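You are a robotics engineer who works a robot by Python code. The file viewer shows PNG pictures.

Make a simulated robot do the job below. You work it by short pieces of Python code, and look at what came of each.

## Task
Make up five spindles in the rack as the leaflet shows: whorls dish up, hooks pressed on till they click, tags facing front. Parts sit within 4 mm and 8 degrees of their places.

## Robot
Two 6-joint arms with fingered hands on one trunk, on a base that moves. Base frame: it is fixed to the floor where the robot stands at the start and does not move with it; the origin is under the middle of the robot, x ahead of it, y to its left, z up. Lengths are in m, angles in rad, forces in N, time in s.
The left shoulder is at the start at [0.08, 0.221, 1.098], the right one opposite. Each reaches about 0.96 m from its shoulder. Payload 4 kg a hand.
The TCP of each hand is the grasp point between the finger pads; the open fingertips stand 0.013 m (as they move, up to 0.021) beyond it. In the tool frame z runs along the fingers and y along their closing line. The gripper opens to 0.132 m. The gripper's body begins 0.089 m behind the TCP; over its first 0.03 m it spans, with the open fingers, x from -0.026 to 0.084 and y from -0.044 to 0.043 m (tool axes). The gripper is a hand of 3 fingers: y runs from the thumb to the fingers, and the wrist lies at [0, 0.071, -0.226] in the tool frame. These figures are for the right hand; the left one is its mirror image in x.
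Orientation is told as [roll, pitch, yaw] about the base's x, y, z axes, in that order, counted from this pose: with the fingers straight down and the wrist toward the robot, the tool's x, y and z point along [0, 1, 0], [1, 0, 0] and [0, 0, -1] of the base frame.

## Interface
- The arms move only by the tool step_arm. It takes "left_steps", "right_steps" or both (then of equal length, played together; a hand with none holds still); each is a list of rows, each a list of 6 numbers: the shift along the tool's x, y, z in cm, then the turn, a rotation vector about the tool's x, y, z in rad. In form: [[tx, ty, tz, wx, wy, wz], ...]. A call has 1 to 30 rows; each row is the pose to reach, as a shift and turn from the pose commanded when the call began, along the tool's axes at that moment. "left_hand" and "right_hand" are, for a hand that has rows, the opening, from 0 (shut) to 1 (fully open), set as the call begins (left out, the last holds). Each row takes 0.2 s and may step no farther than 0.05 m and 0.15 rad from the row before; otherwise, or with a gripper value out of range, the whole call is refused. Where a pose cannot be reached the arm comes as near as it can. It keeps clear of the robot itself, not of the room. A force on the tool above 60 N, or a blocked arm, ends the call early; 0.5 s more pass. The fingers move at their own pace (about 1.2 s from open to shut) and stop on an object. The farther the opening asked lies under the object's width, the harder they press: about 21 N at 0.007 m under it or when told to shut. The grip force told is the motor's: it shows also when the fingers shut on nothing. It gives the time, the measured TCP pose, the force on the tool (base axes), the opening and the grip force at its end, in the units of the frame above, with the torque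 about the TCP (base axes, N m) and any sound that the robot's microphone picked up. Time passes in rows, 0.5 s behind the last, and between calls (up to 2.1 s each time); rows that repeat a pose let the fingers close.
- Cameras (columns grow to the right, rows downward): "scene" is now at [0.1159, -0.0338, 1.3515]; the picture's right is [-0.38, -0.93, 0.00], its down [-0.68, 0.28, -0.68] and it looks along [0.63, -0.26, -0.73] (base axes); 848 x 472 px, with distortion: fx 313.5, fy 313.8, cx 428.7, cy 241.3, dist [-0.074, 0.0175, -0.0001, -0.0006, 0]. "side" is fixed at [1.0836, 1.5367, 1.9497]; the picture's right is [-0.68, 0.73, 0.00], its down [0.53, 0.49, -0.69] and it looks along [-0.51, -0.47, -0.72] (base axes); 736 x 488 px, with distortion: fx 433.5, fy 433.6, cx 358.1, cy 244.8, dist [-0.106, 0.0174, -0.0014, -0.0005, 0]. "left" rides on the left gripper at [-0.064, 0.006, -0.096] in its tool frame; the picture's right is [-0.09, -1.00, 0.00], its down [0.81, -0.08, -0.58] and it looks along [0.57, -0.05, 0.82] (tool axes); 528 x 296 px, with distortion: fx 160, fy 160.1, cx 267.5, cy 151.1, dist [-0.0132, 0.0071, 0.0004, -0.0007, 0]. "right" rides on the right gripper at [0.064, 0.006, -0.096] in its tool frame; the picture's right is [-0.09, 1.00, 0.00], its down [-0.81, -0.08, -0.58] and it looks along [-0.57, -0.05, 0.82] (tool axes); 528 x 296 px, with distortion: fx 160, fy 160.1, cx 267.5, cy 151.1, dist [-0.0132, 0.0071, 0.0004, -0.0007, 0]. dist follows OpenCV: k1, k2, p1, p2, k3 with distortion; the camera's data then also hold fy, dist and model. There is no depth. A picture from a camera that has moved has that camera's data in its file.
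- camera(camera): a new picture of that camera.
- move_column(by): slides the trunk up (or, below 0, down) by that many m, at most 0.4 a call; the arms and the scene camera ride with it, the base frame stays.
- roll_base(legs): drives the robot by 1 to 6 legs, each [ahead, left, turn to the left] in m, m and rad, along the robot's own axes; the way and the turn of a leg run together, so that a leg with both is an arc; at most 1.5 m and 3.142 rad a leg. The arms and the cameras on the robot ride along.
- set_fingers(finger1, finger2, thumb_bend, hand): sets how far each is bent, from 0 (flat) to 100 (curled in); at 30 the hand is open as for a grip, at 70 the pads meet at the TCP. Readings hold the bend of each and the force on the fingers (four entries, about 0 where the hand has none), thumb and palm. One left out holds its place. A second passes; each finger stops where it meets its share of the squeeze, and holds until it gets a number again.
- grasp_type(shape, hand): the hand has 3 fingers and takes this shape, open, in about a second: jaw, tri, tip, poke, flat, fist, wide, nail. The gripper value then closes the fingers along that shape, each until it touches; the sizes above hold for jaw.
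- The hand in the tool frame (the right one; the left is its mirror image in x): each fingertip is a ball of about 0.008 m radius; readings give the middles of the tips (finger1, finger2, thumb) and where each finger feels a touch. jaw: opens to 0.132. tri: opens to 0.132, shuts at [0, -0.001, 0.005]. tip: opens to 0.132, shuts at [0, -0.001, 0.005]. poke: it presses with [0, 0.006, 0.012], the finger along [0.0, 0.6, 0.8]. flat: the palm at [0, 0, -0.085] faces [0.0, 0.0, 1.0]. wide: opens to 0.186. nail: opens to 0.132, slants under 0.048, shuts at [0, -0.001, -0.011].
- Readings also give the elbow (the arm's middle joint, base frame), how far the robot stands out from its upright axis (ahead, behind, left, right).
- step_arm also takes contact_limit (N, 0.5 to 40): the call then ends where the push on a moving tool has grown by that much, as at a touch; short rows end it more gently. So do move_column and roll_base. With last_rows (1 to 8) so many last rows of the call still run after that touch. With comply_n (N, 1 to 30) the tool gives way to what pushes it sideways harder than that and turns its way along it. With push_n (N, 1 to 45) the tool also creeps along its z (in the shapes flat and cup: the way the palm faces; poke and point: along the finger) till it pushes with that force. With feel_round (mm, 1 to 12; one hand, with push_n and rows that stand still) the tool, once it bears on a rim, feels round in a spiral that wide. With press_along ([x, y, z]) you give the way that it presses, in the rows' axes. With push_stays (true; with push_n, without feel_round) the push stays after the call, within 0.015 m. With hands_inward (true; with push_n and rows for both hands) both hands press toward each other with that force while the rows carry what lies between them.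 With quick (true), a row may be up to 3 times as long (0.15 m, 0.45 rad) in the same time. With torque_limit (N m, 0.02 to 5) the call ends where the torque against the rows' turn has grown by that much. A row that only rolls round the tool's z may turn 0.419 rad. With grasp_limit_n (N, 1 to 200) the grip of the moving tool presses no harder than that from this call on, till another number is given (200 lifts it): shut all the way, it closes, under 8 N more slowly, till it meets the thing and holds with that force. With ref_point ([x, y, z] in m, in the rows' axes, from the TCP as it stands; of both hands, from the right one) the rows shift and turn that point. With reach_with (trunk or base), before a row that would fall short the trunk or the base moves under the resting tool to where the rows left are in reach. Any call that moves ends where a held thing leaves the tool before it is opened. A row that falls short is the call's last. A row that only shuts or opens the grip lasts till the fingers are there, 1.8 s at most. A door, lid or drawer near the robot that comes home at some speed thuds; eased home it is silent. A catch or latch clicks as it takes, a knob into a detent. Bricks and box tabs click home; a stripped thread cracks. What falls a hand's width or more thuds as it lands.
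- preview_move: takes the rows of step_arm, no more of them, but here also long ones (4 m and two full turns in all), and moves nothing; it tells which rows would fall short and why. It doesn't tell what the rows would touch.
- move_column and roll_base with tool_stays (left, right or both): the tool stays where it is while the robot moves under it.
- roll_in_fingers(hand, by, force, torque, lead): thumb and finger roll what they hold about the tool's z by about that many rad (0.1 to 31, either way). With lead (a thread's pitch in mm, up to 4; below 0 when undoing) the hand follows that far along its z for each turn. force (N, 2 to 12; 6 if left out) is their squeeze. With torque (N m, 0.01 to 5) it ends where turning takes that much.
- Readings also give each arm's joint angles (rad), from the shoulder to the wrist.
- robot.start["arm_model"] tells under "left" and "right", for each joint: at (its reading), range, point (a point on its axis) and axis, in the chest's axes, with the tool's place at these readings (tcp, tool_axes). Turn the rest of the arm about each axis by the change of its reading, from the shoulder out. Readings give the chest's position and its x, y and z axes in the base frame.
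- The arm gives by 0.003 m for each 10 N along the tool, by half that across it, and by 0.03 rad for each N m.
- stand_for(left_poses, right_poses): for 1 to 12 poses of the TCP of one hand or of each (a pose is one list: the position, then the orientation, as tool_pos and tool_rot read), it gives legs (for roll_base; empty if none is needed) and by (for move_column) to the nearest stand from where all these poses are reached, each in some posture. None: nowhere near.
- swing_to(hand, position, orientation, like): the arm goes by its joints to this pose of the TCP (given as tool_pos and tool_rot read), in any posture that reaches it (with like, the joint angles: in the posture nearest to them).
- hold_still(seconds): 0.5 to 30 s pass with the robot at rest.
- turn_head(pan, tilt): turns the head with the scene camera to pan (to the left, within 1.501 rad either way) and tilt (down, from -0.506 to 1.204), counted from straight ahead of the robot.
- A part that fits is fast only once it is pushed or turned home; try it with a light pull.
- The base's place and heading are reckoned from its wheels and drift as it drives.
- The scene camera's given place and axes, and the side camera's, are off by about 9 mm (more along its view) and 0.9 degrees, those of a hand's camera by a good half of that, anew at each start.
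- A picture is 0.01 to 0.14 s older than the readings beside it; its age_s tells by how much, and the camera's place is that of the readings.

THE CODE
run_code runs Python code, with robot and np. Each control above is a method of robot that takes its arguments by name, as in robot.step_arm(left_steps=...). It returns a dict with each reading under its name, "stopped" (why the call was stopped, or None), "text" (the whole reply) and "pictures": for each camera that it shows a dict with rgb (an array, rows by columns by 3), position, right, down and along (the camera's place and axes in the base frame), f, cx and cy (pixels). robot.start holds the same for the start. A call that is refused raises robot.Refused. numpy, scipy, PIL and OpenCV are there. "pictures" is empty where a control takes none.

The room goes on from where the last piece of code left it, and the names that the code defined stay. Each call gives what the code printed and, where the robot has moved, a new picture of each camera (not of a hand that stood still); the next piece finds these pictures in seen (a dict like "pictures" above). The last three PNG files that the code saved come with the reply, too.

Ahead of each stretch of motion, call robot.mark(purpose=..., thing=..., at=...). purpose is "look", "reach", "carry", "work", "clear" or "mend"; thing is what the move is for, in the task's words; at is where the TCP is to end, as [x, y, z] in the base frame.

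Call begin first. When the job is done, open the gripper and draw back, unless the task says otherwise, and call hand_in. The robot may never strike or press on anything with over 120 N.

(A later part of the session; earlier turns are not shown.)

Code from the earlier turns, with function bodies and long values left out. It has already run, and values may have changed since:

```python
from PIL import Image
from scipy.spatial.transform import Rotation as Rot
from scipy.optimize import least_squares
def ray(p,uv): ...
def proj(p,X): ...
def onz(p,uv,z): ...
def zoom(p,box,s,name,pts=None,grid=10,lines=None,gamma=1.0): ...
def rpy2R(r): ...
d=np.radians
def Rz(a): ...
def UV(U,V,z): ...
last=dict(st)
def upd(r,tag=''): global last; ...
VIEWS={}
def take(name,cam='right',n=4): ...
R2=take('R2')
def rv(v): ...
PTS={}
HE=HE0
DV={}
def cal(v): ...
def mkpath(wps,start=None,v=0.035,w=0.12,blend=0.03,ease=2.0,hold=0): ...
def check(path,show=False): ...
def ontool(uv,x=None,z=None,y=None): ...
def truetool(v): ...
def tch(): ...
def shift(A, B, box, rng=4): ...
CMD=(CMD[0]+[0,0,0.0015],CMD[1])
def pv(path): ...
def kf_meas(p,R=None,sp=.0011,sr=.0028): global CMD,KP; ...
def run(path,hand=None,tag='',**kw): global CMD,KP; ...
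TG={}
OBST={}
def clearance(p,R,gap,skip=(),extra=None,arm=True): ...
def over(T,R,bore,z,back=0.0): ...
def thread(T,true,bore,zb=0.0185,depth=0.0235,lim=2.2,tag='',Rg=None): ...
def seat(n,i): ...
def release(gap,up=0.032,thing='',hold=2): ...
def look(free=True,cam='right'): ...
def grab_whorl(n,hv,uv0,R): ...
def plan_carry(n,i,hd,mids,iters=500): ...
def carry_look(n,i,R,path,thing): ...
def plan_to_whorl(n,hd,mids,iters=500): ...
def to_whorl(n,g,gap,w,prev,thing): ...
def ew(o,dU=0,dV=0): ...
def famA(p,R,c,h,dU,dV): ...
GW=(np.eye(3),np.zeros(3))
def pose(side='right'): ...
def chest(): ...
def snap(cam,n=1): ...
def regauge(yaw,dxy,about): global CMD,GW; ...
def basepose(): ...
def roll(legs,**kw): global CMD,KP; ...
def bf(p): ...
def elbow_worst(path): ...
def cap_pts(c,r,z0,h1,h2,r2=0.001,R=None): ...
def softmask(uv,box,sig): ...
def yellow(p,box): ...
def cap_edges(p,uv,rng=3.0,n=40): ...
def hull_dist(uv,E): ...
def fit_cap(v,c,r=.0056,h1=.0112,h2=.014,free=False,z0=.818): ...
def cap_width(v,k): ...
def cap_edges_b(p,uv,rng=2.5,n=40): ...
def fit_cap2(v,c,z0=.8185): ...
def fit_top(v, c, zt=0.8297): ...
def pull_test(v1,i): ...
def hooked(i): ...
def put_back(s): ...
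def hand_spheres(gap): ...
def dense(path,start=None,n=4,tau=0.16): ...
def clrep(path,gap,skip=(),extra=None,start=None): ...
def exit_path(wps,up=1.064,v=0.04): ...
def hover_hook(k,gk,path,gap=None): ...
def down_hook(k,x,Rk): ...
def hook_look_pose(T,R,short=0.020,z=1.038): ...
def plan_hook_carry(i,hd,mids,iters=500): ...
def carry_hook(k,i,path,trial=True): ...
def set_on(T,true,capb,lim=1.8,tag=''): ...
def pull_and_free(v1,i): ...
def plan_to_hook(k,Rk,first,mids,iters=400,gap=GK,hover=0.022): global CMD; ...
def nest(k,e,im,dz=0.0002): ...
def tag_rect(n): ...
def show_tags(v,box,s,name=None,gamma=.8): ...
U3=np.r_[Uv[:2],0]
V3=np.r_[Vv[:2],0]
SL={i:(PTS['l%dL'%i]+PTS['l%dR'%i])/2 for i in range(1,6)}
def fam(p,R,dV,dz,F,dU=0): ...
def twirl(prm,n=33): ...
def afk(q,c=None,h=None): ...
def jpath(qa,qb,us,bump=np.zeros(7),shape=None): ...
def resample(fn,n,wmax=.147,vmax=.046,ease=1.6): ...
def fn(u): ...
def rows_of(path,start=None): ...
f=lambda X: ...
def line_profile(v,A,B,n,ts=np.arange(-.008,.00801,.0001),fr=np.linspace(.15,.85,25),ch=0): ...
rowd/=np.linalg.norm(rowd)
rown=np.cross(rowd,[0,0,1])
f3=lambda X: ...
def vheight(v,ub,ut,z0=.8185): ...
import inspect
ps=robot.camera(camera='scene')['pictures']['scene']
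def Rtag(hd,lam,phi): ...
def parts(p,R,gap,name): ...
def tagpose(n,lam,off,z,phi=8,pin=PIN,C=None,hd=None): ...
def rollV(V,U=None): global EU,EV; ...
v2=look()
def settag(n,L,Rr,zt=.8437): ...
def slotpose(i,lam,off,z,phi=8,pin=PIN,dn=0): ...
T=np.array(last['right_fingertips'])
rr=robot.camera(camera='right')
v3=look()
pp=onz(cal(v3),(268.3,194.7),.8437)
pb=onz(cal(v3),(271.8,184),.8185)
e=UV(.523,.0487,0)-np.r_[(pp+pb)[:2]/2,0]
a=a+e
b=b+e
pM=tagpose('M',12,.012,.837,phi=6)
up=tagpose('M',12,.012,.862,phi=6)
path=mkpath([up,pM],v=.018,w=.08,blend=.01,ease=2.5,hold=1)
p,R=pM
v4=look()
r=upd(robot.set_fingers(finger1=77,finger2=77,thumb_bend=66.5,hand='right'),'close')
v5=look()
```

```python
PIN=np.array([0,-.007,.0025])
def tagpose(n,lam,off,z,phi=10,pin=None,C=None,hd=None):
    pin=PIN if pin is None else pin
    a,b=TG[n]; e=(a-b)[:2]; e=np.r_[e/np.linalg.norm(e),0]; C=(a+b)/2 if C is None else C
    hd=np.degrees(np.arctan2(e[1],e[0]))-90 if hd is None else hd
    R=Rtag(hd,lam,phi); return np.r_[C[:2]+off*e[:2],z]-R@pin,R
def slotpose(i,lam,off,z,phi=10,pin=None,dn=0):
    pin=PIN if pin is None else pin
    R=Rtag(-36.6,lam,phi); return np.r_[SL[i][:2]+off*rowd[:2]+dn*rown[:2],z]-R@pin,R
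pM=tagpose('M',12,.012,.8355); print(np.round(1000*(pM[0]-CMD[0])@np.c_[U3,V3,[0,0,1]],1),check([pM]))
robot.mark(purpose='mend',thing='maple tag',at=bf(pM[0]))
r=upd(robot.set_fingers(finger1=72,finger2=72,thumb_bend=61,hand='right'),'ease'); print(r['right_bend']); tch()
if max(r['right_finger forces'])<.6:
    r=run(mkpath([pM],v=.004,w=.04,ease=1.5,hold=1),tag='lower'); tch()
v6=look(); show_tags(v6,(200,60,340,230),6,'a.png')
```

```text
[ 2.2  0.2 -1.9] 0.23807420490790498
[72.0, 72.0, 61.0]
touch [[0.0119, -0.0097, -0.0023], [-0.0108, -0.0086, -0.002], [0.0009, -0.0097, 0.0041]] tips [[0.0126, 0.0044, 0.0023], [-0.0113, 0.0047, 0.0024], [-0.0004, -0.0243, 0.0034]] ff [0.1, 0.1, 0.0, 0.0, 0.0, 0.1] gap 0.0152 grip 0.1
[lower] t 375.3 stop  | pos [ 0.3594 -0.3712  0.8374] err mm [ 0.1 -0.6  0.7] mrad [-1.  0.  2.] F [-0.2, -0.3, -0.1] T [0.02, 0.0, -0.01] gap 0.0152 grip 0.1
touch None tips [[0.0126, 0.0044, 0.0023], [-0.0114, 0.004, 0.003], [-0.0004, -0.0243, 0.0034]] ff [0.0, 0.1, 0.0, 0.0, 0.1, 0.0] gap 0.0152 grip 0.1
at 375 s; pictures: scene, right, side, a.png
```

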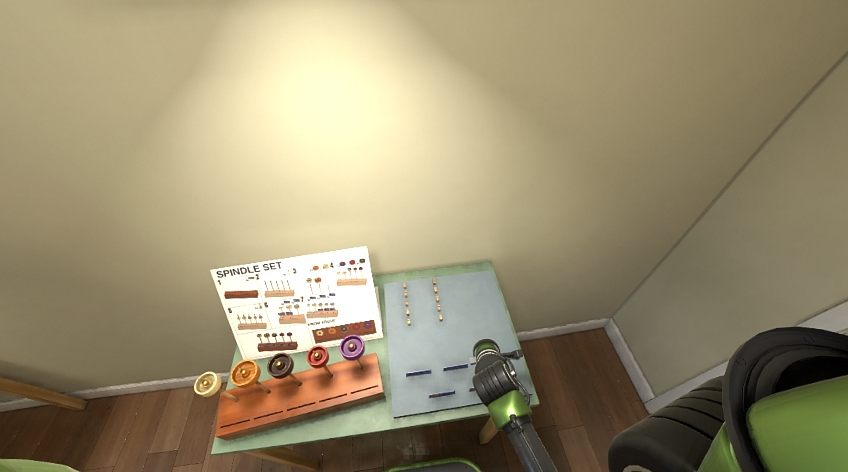

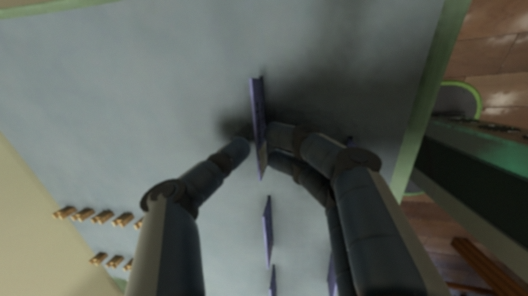

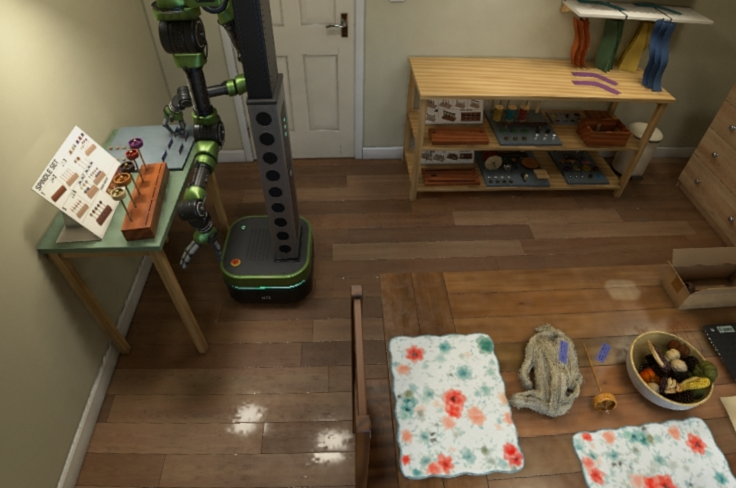

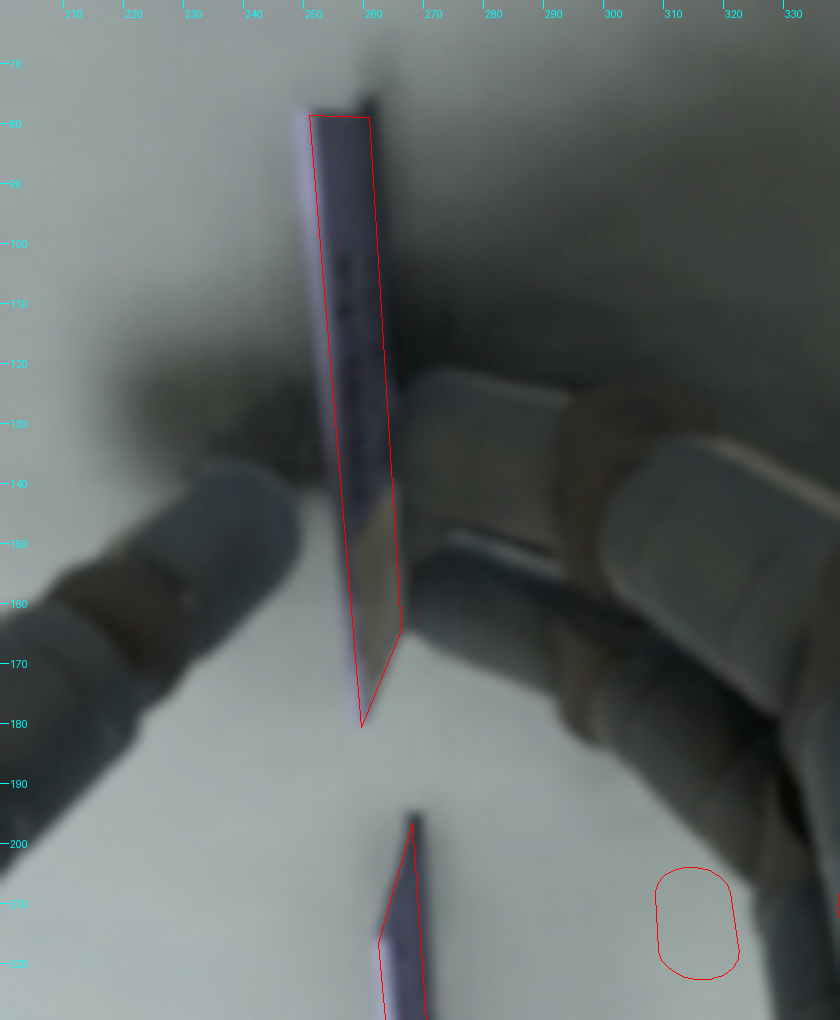

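```python
r=upd(robot.set_fingers(finger1=74.7,finger2=74.7,thumb_bend=69,hand='right'),'close'); print(r['right_bend'],r['right_force'],r['right_mean force'],r['right_wrist_torque']); tch()
v7=look(); show_tags(v7,(200,60,340,230),6,'a.png')
```

```text
[73.0, 73.0, 69.0] [2.6, -1.2, -0.1] [0.31, -0.57, -0.15] [-0.01, 0.0, -0.01]
touch [[0.0122, -0.0051, 0.0025], [-0.0122, -0.0051, 0.0019], [0.0001, -0.0062, 0.0037]] tips [[0.0114, 0.0016, 0.0009], [-0.0121, 0.0018, 0.0013], [0.0003, -0.0128, 0.005]] ff [1.5, 1.5, 0.0, 0.0, 5.9, 0.1] gap 0.0039 grip 4.8
at 377 s; pictures: scene, right, side, a.png
```

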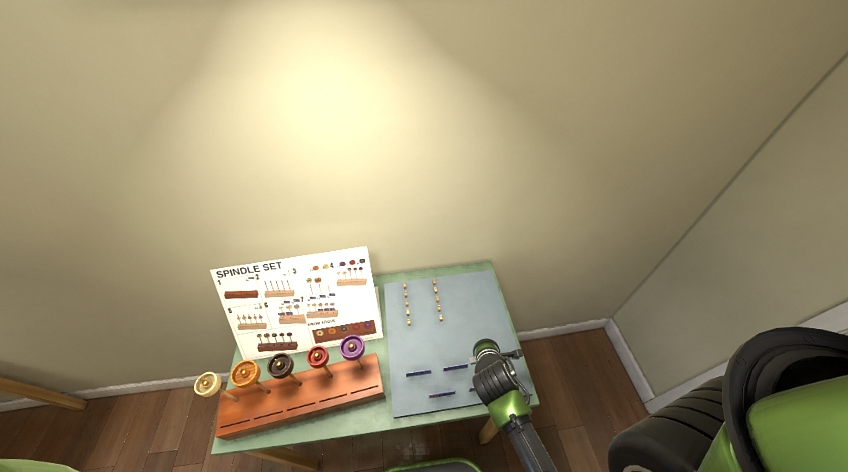

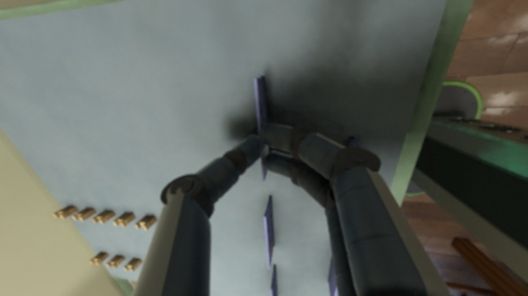

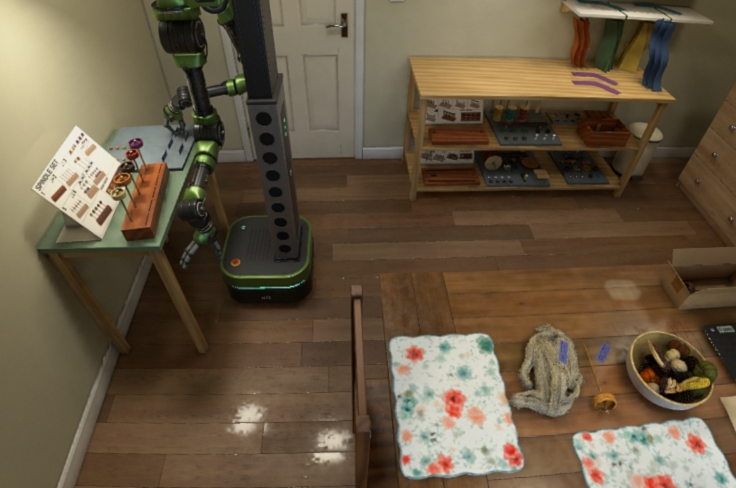

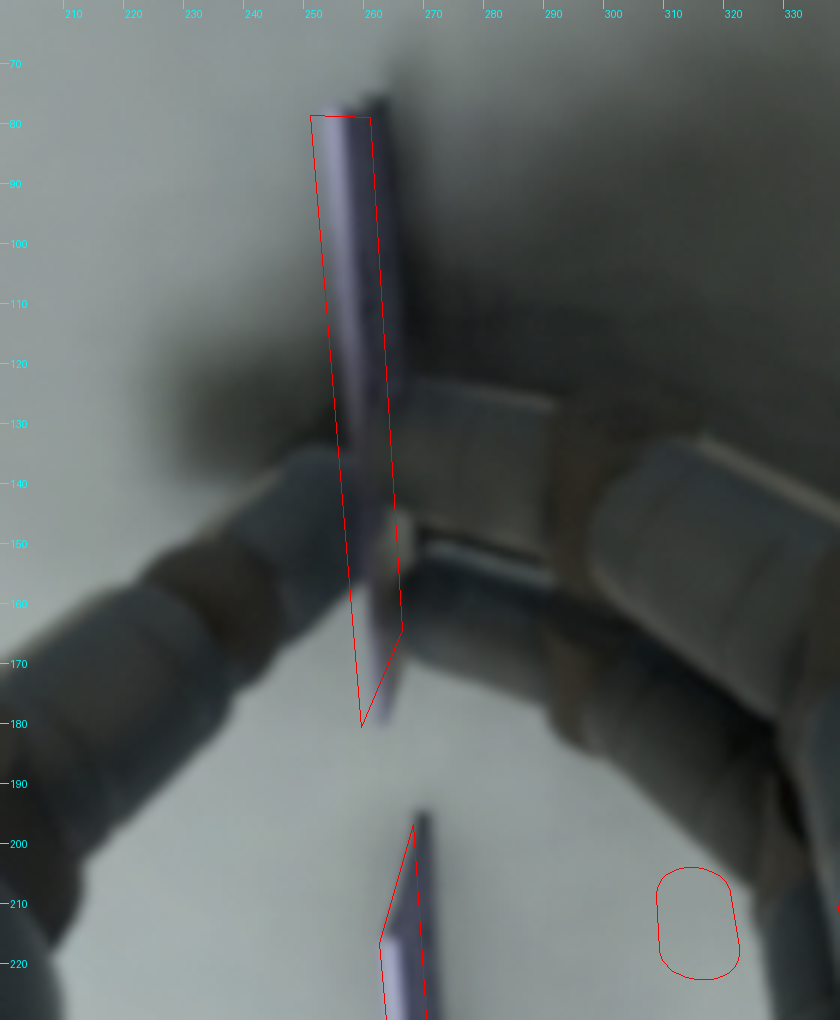

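```python
robot.mark(purpose='carry',thing='maple tag',at=bf(slotpose(1,12,.012,.879)[0]))
p0,R0=CMD; path=[(p0+[0,0,z],R0) for z in (.002,.006,.012,.021,.031,.039,.043,.043)]
r=run(path,tag='lift M'); tch(); print(r['right_bend'])
v8=look(); zoom(VIEWS[v8],(215,55,325,205),7,'a.png',gamma=.7)
```

```text
[lift M] t 378.5 stop  | pos [ 0.3561 -0.3714  0.8801] err mm [-3.3 -0.7  0.4] mrad [-106.  332. 2369.] F [0.0, 0.5, -0.1] T [0.0, -0.01, -0.02] gap 0.0034 grip 6.0
touch [[0.0105, -0.0033, 0.0022], [-0.0118, -0.0042, 0.0005], [-0.0003, -0.0055, 0.0031]] tips [[0.0114, 0.0016, 0.0009], [-0.0121, 0.0013, 0.0003], [-0.0002, -0.0122, 0.0036]] ff [3.3, 3.2, 0.0, 0.0, 6.5, 0.0] gap 0.0034 grip 6.0
[73.0, 74.0, 69.0]
at 379 s; pictures: scene, right, side, a.png
```

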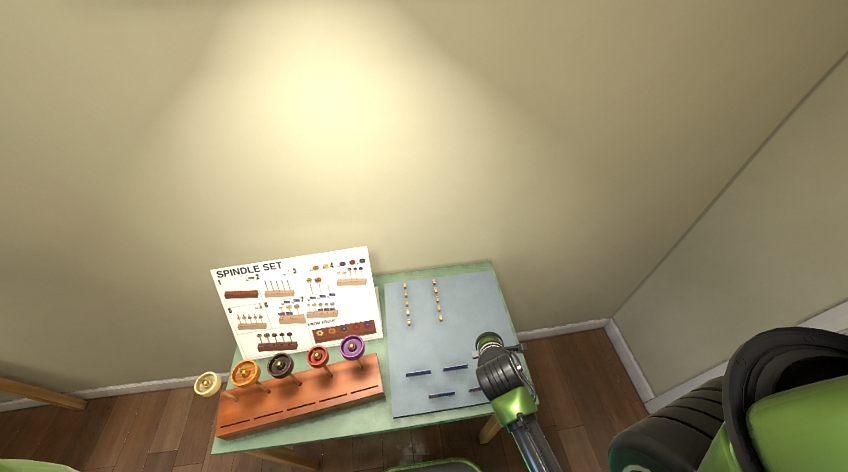

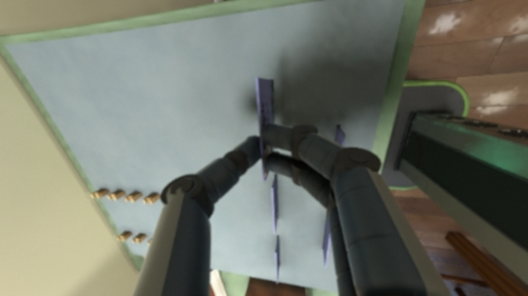

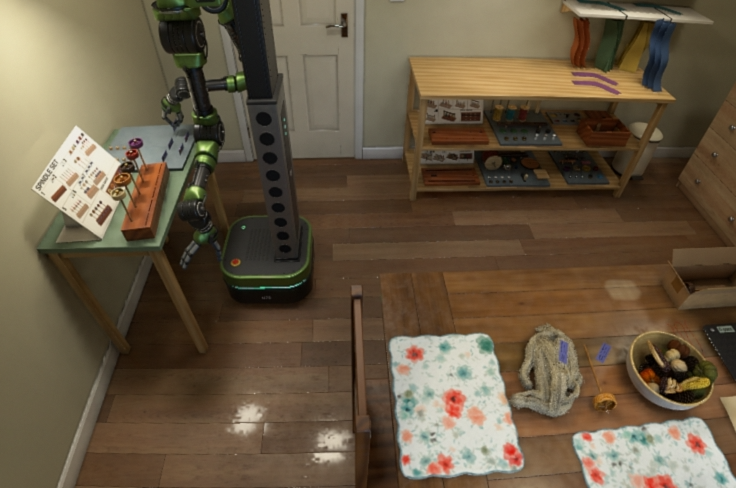

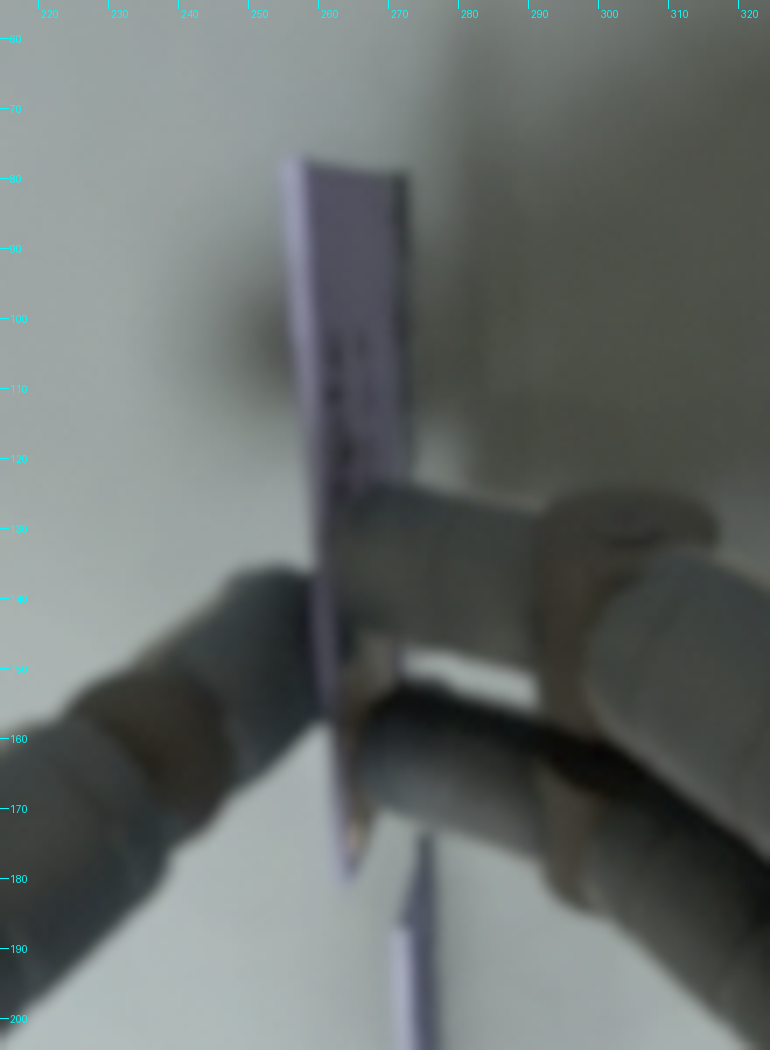

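```python
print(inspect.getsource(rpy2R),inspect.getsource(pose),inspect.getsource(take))
R0=np.array([[0,1,0],[1,0,0],[0,0,-1.]])
CMD=(path[-1][0].copy(),path[-1][1].copy()); KP=np.diag([.0008]*3+[.002]*3)**2
p,R=pose(); print(np.round(1000*(p-CMD[0]),1),np.round(1000*Rot.from_matrix(R@CMD[1].T).as_rotvec()))
kf_meas(p,R); v8=look(); print(v8, np.round(1000*(CMD[0]-path[-1][0]),1))
import re
src={n:inspect.getsource(f) for n,f in list(globals().items()) if inspect.isfunction(f) and f.__module__==run.__module__ and n!='<lambda>'} 
used=set()
for n,f in list(globals().items()):
    if inspect.isfunction(f) and f.__module__==run.__module__:
        used|={g for g in f.__code__.co_names if g in globals() and not callable(globals()[g]) and not inspect.ismodule(globals()[g])}
print(sorted(used))
```

```text
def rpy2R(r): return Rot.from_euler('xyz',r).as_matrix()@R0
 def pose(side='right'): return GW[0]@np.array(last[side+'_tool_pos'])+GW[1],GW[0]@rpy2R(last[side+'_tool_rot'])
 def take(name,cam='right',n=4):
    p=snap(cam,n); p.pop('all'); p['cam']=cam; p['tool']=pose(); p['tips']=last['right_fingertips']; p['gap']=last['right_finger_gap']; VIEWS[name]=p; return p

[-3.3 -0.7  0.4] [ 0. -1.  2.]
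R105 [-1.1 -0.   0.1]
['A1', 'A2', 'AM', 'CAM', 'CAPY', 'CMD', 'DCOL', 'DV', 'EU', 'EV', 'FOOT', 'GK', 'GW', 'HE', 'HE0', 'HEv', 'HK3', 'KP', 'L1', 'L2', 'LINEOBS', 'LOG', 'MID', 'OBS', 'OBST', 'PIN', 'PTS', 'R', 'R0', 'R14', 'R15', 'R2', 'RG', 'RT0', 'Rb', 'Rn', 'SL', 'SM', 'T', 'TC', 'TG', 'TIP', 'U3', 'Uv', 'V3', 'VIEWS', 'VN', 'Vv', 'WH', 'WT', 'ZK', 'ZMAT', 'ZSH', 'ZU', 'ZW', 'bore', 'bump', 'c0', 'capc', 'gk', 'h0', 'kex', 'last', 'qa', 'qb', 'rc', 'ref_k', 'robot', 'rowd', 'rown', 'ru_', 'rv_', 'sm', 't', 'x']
at 379 s; pictures: none, as the robot has not moved
```

```python
TW,TH,TT=.0695,.034,.002
def toolcam():
    p=dict(R2); p['position']=HE[0]; p['right'],p['down'],p['along']=HE[1].T; return p
def tagframe(x):   # x: centre-of-top-edge position (3) in the tool frame, lam, phi, yaw -> axes (left, back, up) in the tool frame
    Q=Rtag(0,x[3],x[4]); A=Q.T@Rz(d(x[5]))@np.array([[0,1,0],[1,0,0],[0,0,1.]]).T
    return np.array(x[:3]),A
def tagpts(x,H=None,b=0):
    H=H or TH; c,A=tagframe(x); return np.array([c+A@[s*TW/2,b,-h] for s,h in ((1,0),(-1,0),(-1,H),(1,H))])  # LT,RT,RB,LB
def dline(q,a,b): e=(b-a)/np.linalg.norm(b-a); return (q-a)[0]*e[1]-(q-a)[1]*e[0]
def fit_tag(x0,LT=None,RT=None,RB=None,bot=(),top=(),H=None,sig=(.002,.001,.0012,1.5,4,3)):
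    tc=toolcam(); Tp=np.array(last['right_fingertips']); mid=(Tp[:2].mean(0)+Tp[2])/2
    def f(x):
        m=proj(tc,tagpts(x,H)); fr=proj(tc,tagpts(x,H,-TT/2)); r=[]
        if LT is not None: r+=list((m[0]-LT)/[.4,.8])
        if RT is not None: r+=list((m[1]-RT)/[.3,.5])
        if RB is not None: r+=list((fr[2]-RB)/[.5,.6])
        for q in bot: r.append(dline(np.array(q),fr[2],fr[3])/.4)
        for q in top: r.append(dline(np.array(q),m[0],m[1])/.3)
        c,A=tagframe(x); r.append((mid-c)@A[:,1]/.0006)
        return np.r_[r,(x-x0)/np.array(sig)]
    s=least_squares(f,x0,x_scale=[.001]*3+[1]*3); print('tag in tool',np.round(1000*s.x[:3],1),np.round(s.x[3:],1),'res',np.round(s.fun,1)); return s.x
def tag_x0(n,tool,lam,phi):
    t_,Q=tool; a,b=TG[n]; c=np.r_[(a+b)[:2]/2,b[2]]; return np.r_[Q.T@(c-t_),lam,phi,0]
def show_held(v,x,box,s,name,H=None,slot=None,gamma=.7):
    tc=toolcam(); L=[proj(tc,tagpts(x,H,-TT/2)[[0,1,2,3,0]])]
    if slot: 
        a,b=PTS['l%dL'%slot],PTS['l%dR'%slot]; L.append(proj(cal(v),np.array([a,b])))
    return zoom(VIEWS[v],box,s,name,lines=L,gamma=gamma)
xM0=tag_x0('M',truetool(v7) if v7 in DV else VIEWS[v7]['tool'],12,10); print(xM0)
for H in (.030,.034,.038): xM=fit_tag(xM0,LT=(264,181),RT=(256.3,76.8),RB=(272.3,79.3),bot=[(272.6,121.5),(272,148.5)],H=H)
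xM=fit_tag(xM0,LT=(264,181),RT=(256.3,76.8),RB=(272.3,79.3),bot=[(272.6,121.5),(272,148.5)])
show_held(v8,xM,(215,55,325,205),7,'a.png')
def place(x,i,h,dl=0,dn=0,dlam=0,dphi=0,dyaw=0,H=None):
    # tool pose that holds the tag upright with the middle of its bottom edge h over slot i
    H=H or TH; c,A=tagframe(x); W=np.c_[np.r_[rowd[:2],0],np.r_[rown[:2],0],[0,0,1]]
    W=Rz(d(dyaw))@rv(d(dphi)*W[:,0])@rv(d(dlam)*W[:,1])@W
    Q=W@A.T; bc=c+A@[0,0,-H]; return SL[i]+dl*np.r_[rowd[:2],0]+dn*np.r_[rown[:2],0]+[0,0,h]-Q@bc,Q
def tagsph(x): 
    P=tagpts(x); return np.array([np.r_[P[0]+(P[1]-P[0])*a+(P[3]-P[0])*b,.0012] for a in np.linspace(0,1,8) for b in (0,.5,1)])
q=place(xM,1,.010,dn=-.006); print(f3(q[0]),np.linalg.det(q[1]),np.degrees(Rot.from_matrix(q[1]@Rtag(-36.6,12,10).T).as_rotvec()))
OBST.pop('tM',None); ex=tagsph(xM)
for h in (.01,.003,-.008): print(h,clearance(*place(xM,1,h),.016,skip=('rack',),arm=False),[round(float(fam(*place(xM,1,h),V-.476,0,'B')),2) for V in (.39,.41,.43)])
b0,_=basepose(); dV=.415-b0@V3
print([ '%d%s'%(round(1000*c[0]),c[1]) for c in [clearance(q[0]-k*dV*V3,q[1],.016,extra=ex,arm=False) for k in np.linspace(1,0,11)]])
pre=(q[0]-dV*V3,q[1])
path=mkpath([(UV(.50,.06,.915),Rtag(-44,12,10)),(UV(.44,.30,.915),Rtag(-39,12,11)),pre],v=.045,w=.1,blend=.06,ease=2.5,hold=0); clrep(path,.016,extra=ex); print(pv(path))
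```

```text
[ 0.0135 -0.0078 -0.0029 12.     10.      0.    ]
tag in tool [13.6 -5.2 -2.2] [13.3 14.4  0.7] res [-2.8 -0.4  0.8  0.9 -2.7 -0.8  0.8 -2.8  2.3  0.   2.6  0.6  0.9  1.1  0.2]
tag in tool [13.6 -5.2 -2.4] [13.2 12.6  0.2] res [-2.7 -0.4  0.8  0.7 -2.7 -0.6  0.7 -2.9  2.   0.1  2.7  0.5  0.8  0.7  0.1]
tag in tool [13.7 -5.2 -2.5] [13.1 11.3 -0.1] res [-2.7 -0.3  0.7  0.6 -2.6 -0.5  0.7 -2.9  1.8  0.1  2.7  0.4  0.7  0.3 -0. ]
tag in tool [13.6 -5.2 -2.4] [13.2 12.6  0.2] res [-2.7 -0.4  0.8  0.7 -2.7 -0.6  0.7 -2.9  2.   0.1  2.7  0.5  0.8  0.7  0.1]
[0.425 0.669 0.899] 0.9999999999999999 [-2.5225 -1.3258  0.3828]
0.01 (np.float64(0.013613076931234664), 'wM') [0.01, 0.15, 0.29]
0.003 (np.float64(0.01627629305706521), 'S1') [0.0, 0.15, 0.28]
-0.008 (np.float64(0.01627629305706521), 'S1') [-0.01, 0.14, 0.28]
['20rack', '17rack', '14rack', '12rack', '10rack', '8rack', '8rack', '8rack', '8rack', '8rack', '8rack']
29tP 24tP 24tP 34tP 44tP 45tC 43tC 32rack 30wP 29wP 27rack 23rack 20rack 20rack | margin 0.19 elbow -0.018 rows 14
right hand would fall short: row 12, 13, 14 (row 12: the arm would meet the other arm; short by 0.011 m and 0.0 rad; no clear posture reaches the last
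at 379 s; pictures: scene, side, a.png
```

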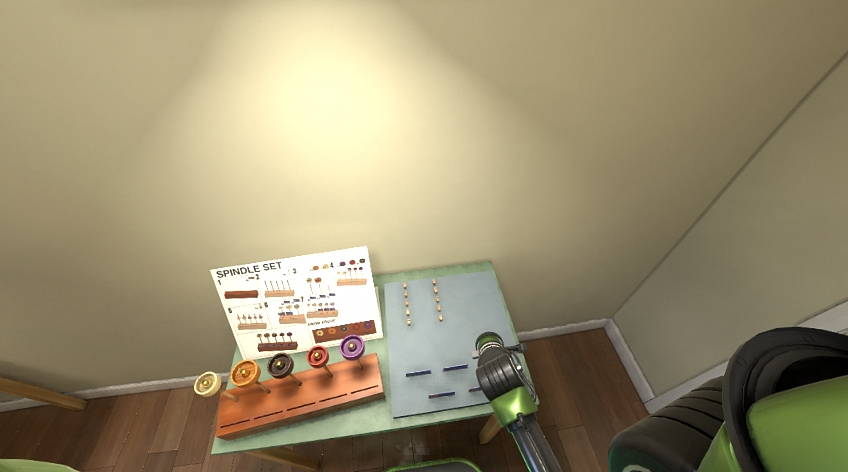

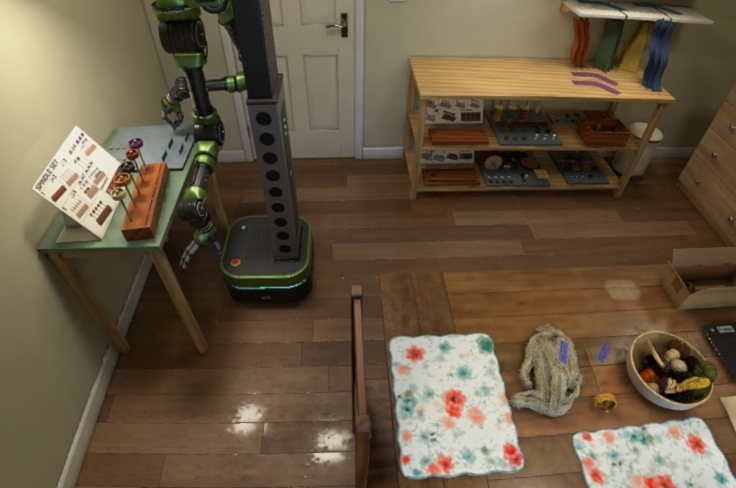

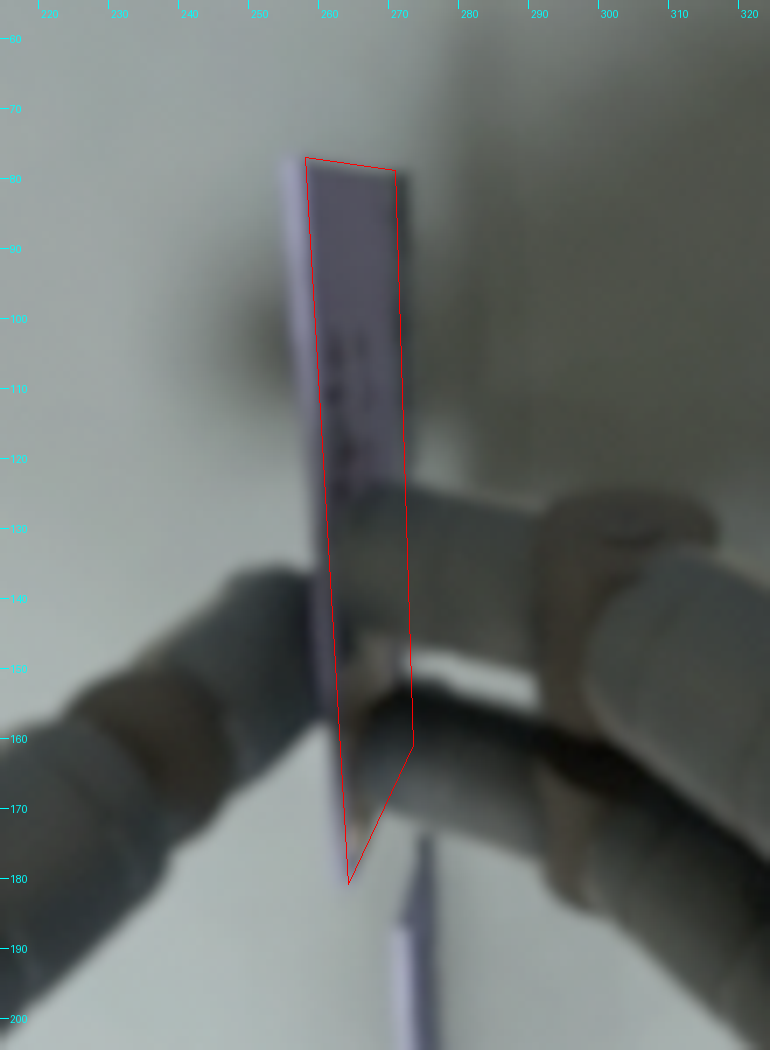

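```python
xM=fit_tag(xM0,LT=(263.8,181),RT=(256.3,76.8),RB=(270.2,79.2),bot=[(272,148.5)])
pl,Rl=pose('left'); print(f3(pl),f3(GW[0]@np.array(last['left_elbow'])),np.round([f3(Rl[:,k]) for k in range(3)],2))
def lrows(n,D,w=(0,0,0)):
    pl,Rl=pose('left'); s=np.clip(np.arange(1,n+1)/(n-2),0,1); s=3*s**2-2*s**3
    return [np.r_[100*Rl.T@(np.array(D)*k),Rl.T@(np.array(w)*k)].tolist() for k in s]
q=place(xM,1,.011,dn=-.005); q2=place(xM,1,-.012)
for V in (.415,.44):
  dV=V-b0@V3; pre=(q[0]-dV*V3,q[1])
  path=mkpath([(UV(.50,.06,.915),Rtag(-44,12,10)),(UV(.44,.28,.915),Rtag(-39,12,11)),pre],v=.045,w=.1,blend=.06,ease=2.5,hold=0)
  tst=path+[(q2[0]-dV*V3,q2[1]),(q[0]-dV*V3-.03*U3+[0,0,.01],rv(d(-6)*np.r_[rowd[:2],0])@q[1])]
  for D in (0*U3,-.08*U3,-.14*U3,-.1*U3-.08*V3):
    print(V,f3(D),robot.preview_move(left_steps=lrows(len(path),D)+[lrows(len(path),D)[-1]]*2,right_steps=rows_of(tst))['text'].split('\n')[0][:170])
```

```text
tag in tool [13.7 -5.1 -2.4] [13.3 11.   0.1] res [-1.5 -0.4  0.1  0.6 -1.1 -0.4 -0.8  1.9  0.1  2.7  0.5  0.8  0.3  0. ]
[0.229 0.762 0.74 ] [0.199 0.409 1.078] [[-0.65  0.76  0.04]
 [ 0.7   0.58  0.42]
 [ 0.3   0.29 -0.91]]
0.415 [0. 0. 0.] right hand would fall short: row 13, 14, 15, 16 (row 13: the arm would meet the other arm; short by 0.023 m and 0.0 rad; no clear posture reaches the last pose from here;
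0.415 [-0.08 -0.   -0.  ] right hand would fall short: row 12, 13, 14, 15, 16 (row 12: the arm would meet the other arm; short by 0.029 m and 0.0 rad; no clear posture reaches the last pose from h
0.415 [-0.14 -0.   -0.  ] left hand would fall short: row 9, 10, 11, 12, 13, 14, 15, 16 (row 9: joint 1 at its end (1 is at the shoulder); short by 0.009 m and 0.0 rad; the last pose is in reach w
0.415 [-0.1  -0.08 -0.  ] left hand would fall short: row 10, 11, 12, 13, 14, 15, 16 (row 10: joint 1 at its end (1 is at the shoulder); short by 0.011 m and 0.0 rad; the last pose is in reach wit
0.44 [0. 0. 0.] right hand would fall short: row 12, 13, 15 (row 12: the arm would meet the other arm; short by 0.004 m and 0.0 rad; no clear posture reaches the last pose from here; it 
0.44 [-0.08 -0.   -0.  ] right hand would fall short: row 11, 12, 13, 14, 15 (row 11: the arm would meet the other arm; short by 0.006 m and 0.0 rad; no clear posture reaches the last pose from h
0.44 [-0.14 -0.   -0.  ] left hand would fall short: row 8, 9, 10, 11, 12, 13, 14, 15 (row 8: joint 1 at its end (1 is at the shoulder); short by 0.006 m and 0.0 rad; the last pose is in reach wi
0.44 [-0.1  -0.08 -0.  ] left hand would fall short: row 9, 10, 11, 12, 13, 14, 15 (row 9: joint 1 at its end (1 is at the shoulder); short by 0.005 m and 0.0 rad; the last pose is in reach with
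at 379 s; pictures: scene, side
```

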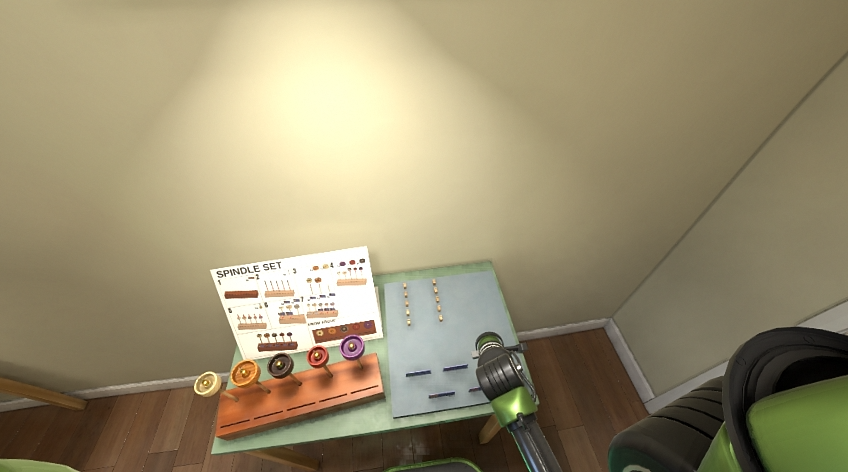

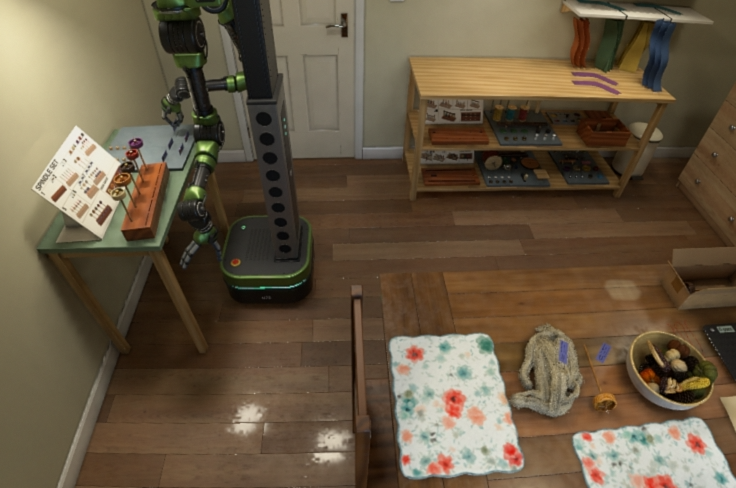

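```python
for V in (.415,.43):
  dV=V-b0@V3; pre=(q[0]-dV*V3,q[1])
  path=mkpath([(UV(.50,.06,.915),Rtag(-44,12,10)),(UV(.44,.28,.915),Rtag(-39,12,11)),pre],v=.045,w=.1,blend=.06,ease=2.5,hold=0)
  tst=path+[(q2[0]-dV*V3,q2[1]),(q[0]-dV*V3-.03*U3+[0,0,.01],rv(d(-6)*np.r_[rowd[:2],0])@q[1])]
  for D in (.06*V3,.1*V3,.14*V3+[0,0,.04],.18*V3+[0,0,.08]):
    print(V,f3(D),robot.preview_move(left_steps=lrows(len(path),D)+[lrows(len(path),D)[-1]]*2,right_steps=rows_of(tst))['text'].split('\n')[0][:170])
```

```text
0.415 [0.   0.06 0.  ] right hand would fall short: row 16 (row 16: the arm would meet the other arm; short by 0.042 m and 0.087 rad; no clear posture reaches the last pose from here; it does w
0.415 [0.  0.1 0. ] right hand would fall short: row 16 (row 16: the arm would meet the other arm; short by 0.036 m and 0.07 rad; no clear posture reaches the last pose from here; it does wi
0.415 [0.   0.14 0.04] right hand would fall short: row 16 (row 16: the arm would meet the other arm; short by 0.031 m and 0.07 rad; no clear posture reaches the last pose from here; it does wi
0.415 [-0.    0.18  0.08] every row is in reach
0.43 [0.   0.06 0.  ] right hand would fall short: row 15 (row 15: the arm would meet the other arm; short by 0.037 m and 0.087 rad; no clear posture reaches the last pose from here; it does w
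0.43 [0.  0.1 0. ] right hand would fall short: row 15 (row 15: the arm would meet the other arm; short by 0.031 m and 0.07 rad; no clear posture reaches the last pose from here; it does wi
0.43 [0.   0.14 0.04] right hand would fall short: row 15 (row 15: the arm would meet the other arm; short by 0.025 m and 0.052 rad; no clear posture reaches the last pose from here; it does w
0.43 [-0.    0.18  0.08] every row is in reach
at 379 s; pictures: scene, side
```

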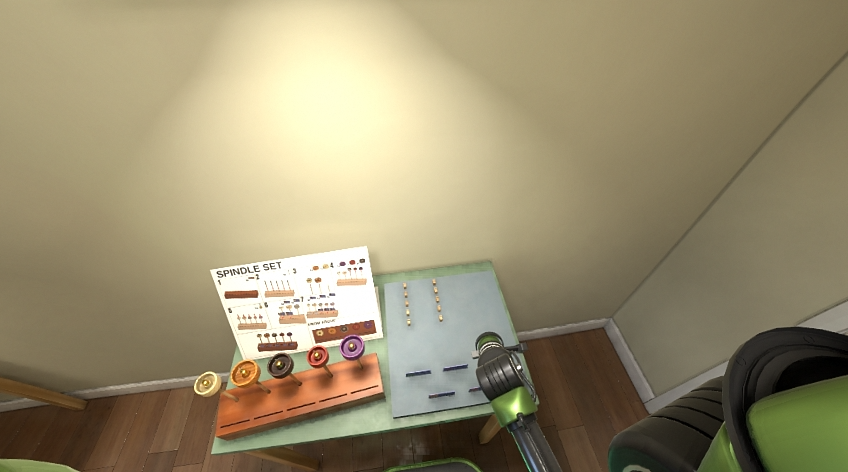

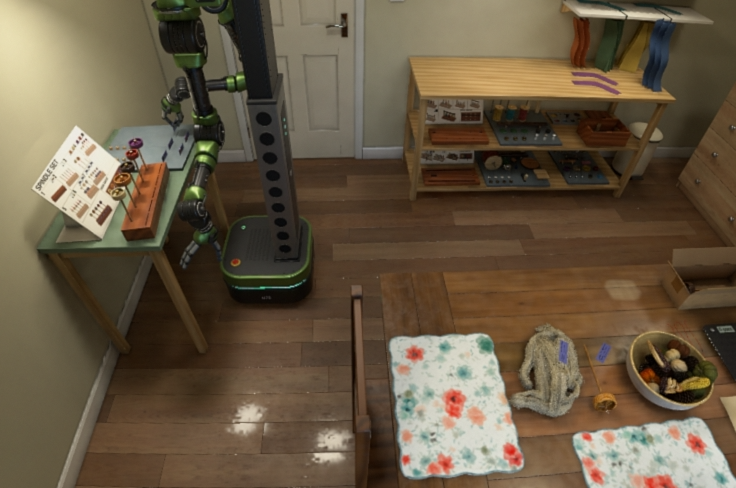

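```python
pL=snap('left',1); Image.fromarray(pL['rgb']).resize((1584,888),Image.BICUBIC).save('a.png')
print(f3(onz(ps,(118,405),0)))
for uv in ((170,130),(226,210),(294,195),(338,181),(8,160)): print(uv,f3(onz(pL,uv,0)), np.round(ray(pL,uv)@np.c_[U3,V3,[0,0,1]],2))
print(f3(pL['position']))
```

```text
[ 0.832  1.912 -0.   ]
(170, 130) [0.727 2.146 0.   ] [ 0.28  0.84 -0.47]
(226, 210) [-0.264  2.473  0.   ] [-0.25  0.88 -0.41]
(294, 195) [-0.341  1.488  0.   ] [-0.45  0.62 -0.64]
(338, 181) [-0.339  1.122 -0.   ] [-0.53  0.39 -0.75]
(8, 160) [13.302 27.831  0.   ] [ 0.43  0.9  -0.03]
[0.244 0.689 0.828]
at 379 s; pictures: a.png
```

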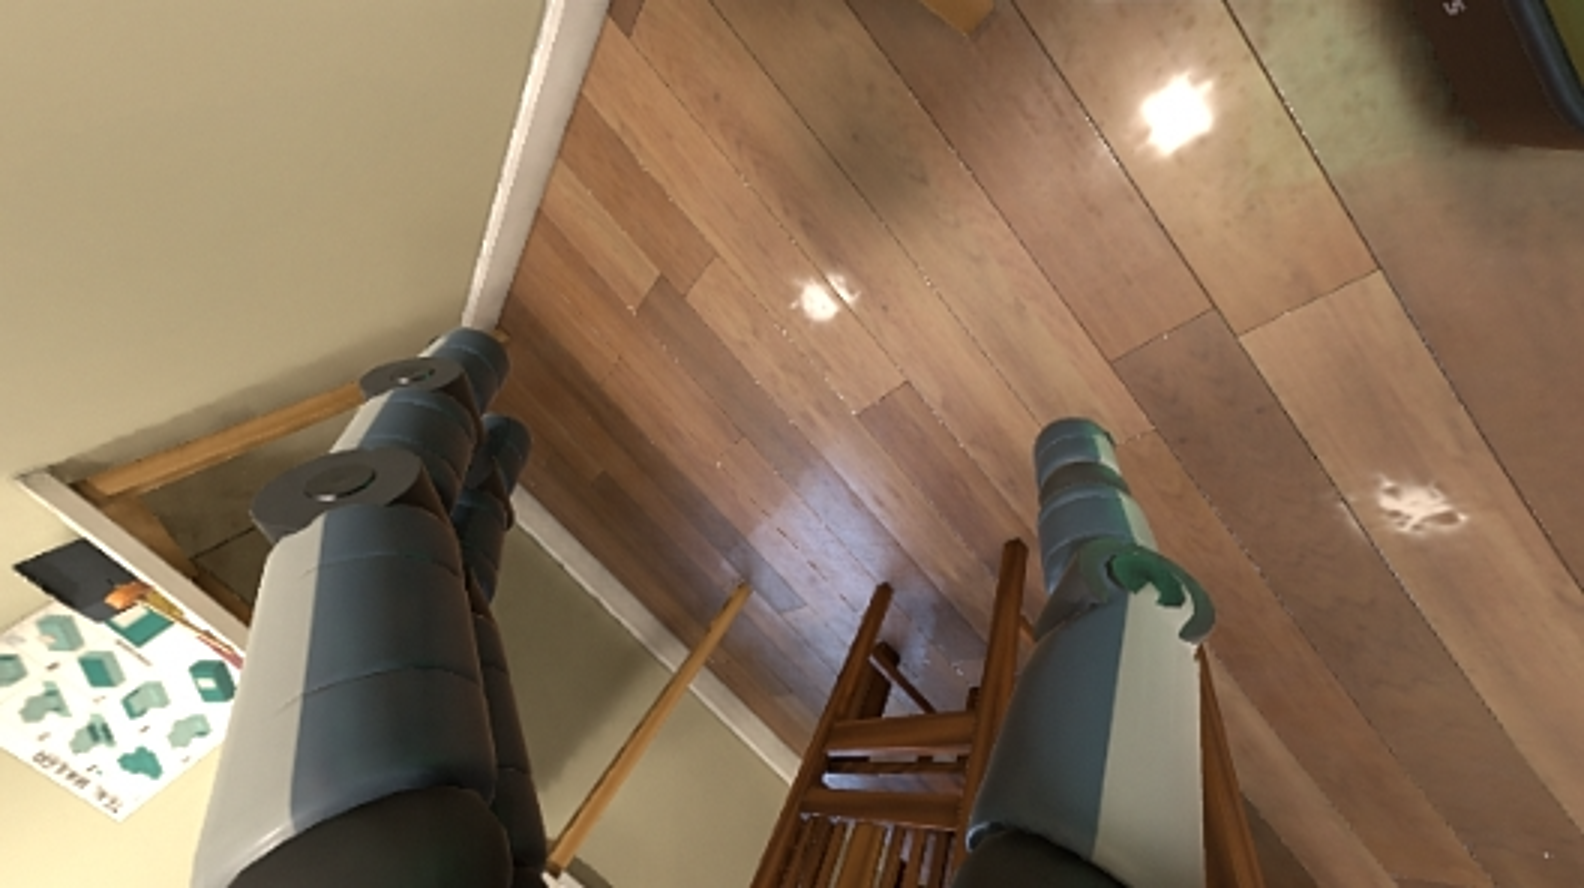

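```python
V1=.42; dV=V1-b0@V3; pre=(q[0]-dV*V3,q[1])
path=mkpath([(UV(.50,.06,.915),Rtag(-44,12,10)),(UV(.44,.28,.915),Rtag(-39,12,11)),pre],v=.045,w=.1,blend=.06,ease=2.5,hold=0)
Lr=lrows(len(path),.19*V3+[0,0,.085]); txt=robot.preview_move(left_steps=Lr,right_steps=rows_of(path))['text'].split('\n')[0]; print(txt); assert 'every row' in txt
c=clrep(path,.016,extra=tagsph(xM)); assert c.min()>.012
robot.mark(purpose='carry',thing='maple tag',at=bf(place(xM,1,-.008)[0]))
r=run(path,tag='carry M',left_steps=Lr); tch()
if not r['stopped']:
    r=rollV(V1); print(f3(CMD[0]),f3(q[0])); tch()
```

```text
every row is in reach
29tP 24tP 24tP 34tP 44tP 45tC 42tC 34rack 33rack 31wP 27rack 23rack 21rack 20rack | margin 0.19 elbow -0.023 rows 14
[carry M] t 382.6 stop  | pos [0.6196 0.019  0.902 ] err mm [-0.8  0.8  1.7] mrad [-1. -1.  0.] F [-0.5, 0.2, -0.2] T [0.02, 0.03, 0.0] gap 0.0032 grip 6.2
    ["left joints allow a turn about the tool's z of: [1.92, -4.014]"]
touch [[0.0107, -0.0041, 0.0023], [-0.012, -0.0037, 0.0022], [0.0, -0.0044, 0.0029]] tips [[0.0114, 0.0016, 0.0009], [-0.0121, 0.0013, 0.0003], [-0.0002, -0.0122, 0.0036]] ff [3.2, 3.1, 0.1, 0.1, 6.2, 0.1] gap 0.0032 grip 6.2
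roll None t 385.0 [0.3845, 0.212, -0.778] UV [0.1204 0.4227] tool vs cmd [ 2.4 -0.8  0.2] [-2. -0. -0.]
[0.423 0.672 0.901] [0.426 0.669 0.9  ]
touch [[0.0109, -0.0037, 0.0022], [-0.0122, -0.0045, 0.0016], [-0.0001, -0.0047, 0.0024]] tips [[0.0114, 0.0016, 0.0009], [-0.0121, 0.0013, 0.0003], [-0.0002, -0.0122, 0.0036]] ff [3.2, 2.9, 0.0, 0.0, 6.1, 0.0] gap 0.0032 grip 6.0
at 385 s; pictures: scene, right, left, side
```

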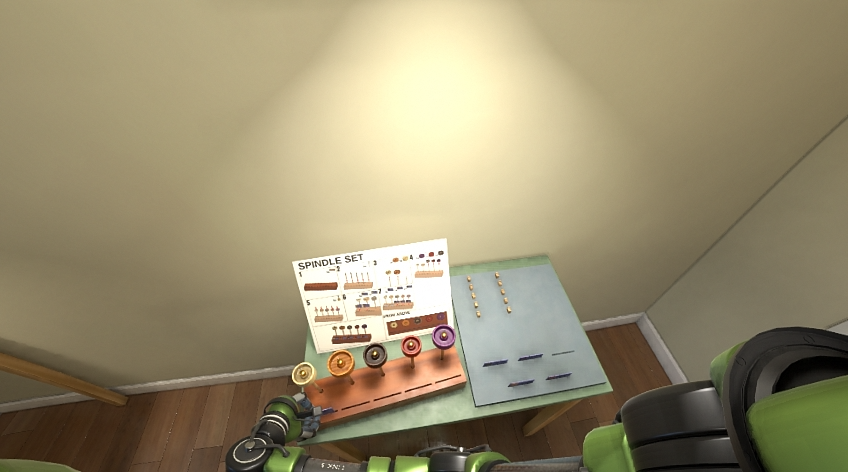

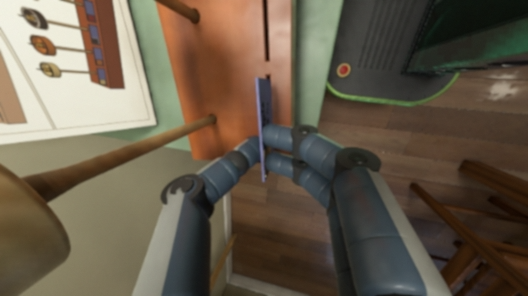

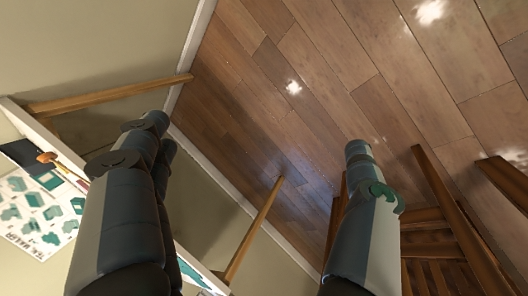

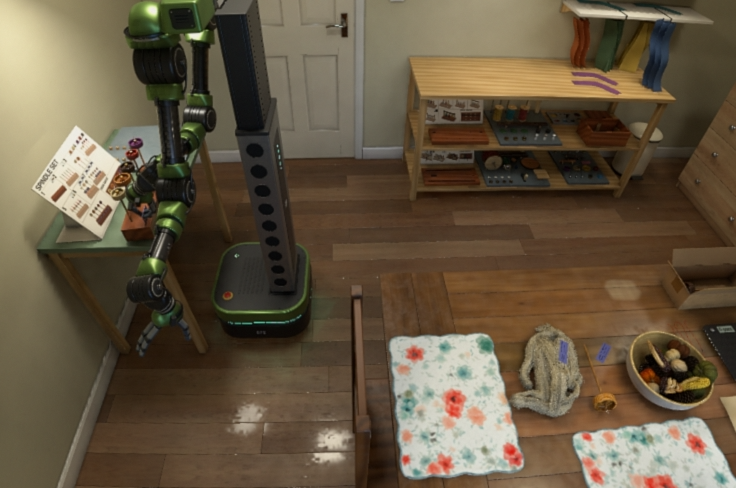

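```python
v9=look(); s9=look(cam='scene'); print(v9,s9,[k for k in PTS])
zoom(VIEWS[v9],(230,0,320,200),6,'a.png',gamma=.7)
im=show_held(v9,xM,(140,0,340,200),5,None,slot=1); 
names=[k for k in PTS if k[0] in 'lhr']
zoom(VIEWS[v9],(140,0,340,200),5,'b.png',pts=[proj(cal(v9),PTS[k]) for k in PTS if (PTS[k]-cal(v9)['position'])@cal(v9)['along']>.02],lines=[proj(toolcam(),tagpts(xM,None,-TT/2)[[0,1,2,3,0]])],gamma=.7)
zoom(VIEWS[s9],(270,370,370,450),10,'c.png',gamma=.8)
```

```text
R106 S107 ['h1', 'h2', 'h3', 'h4', 'h5', 'k1', 'k2', 'k3', 'k4', 'rBL', 'rBR', 'rFL', 'rFR', 's1b', 's1t', 's2b', 's2t', 's3b', 's3t', 's4b', 's4t', 's5b', 's5t', 'wM', 'wP', 'wW', 's1c', 's2c', 's3c', 's4c', 's5c', 'k5', 'l1L', 'l1R', 'l2L', 'l2R', 'l3L', 'l3R', 'l4L', 'l4R', 'l5L', 'l5R', 'wC', 'wR', 'T1', 'T2', 'T3', 'T4', 'T5']
at 385 s; pictures: a.png, b.png, c.png
```

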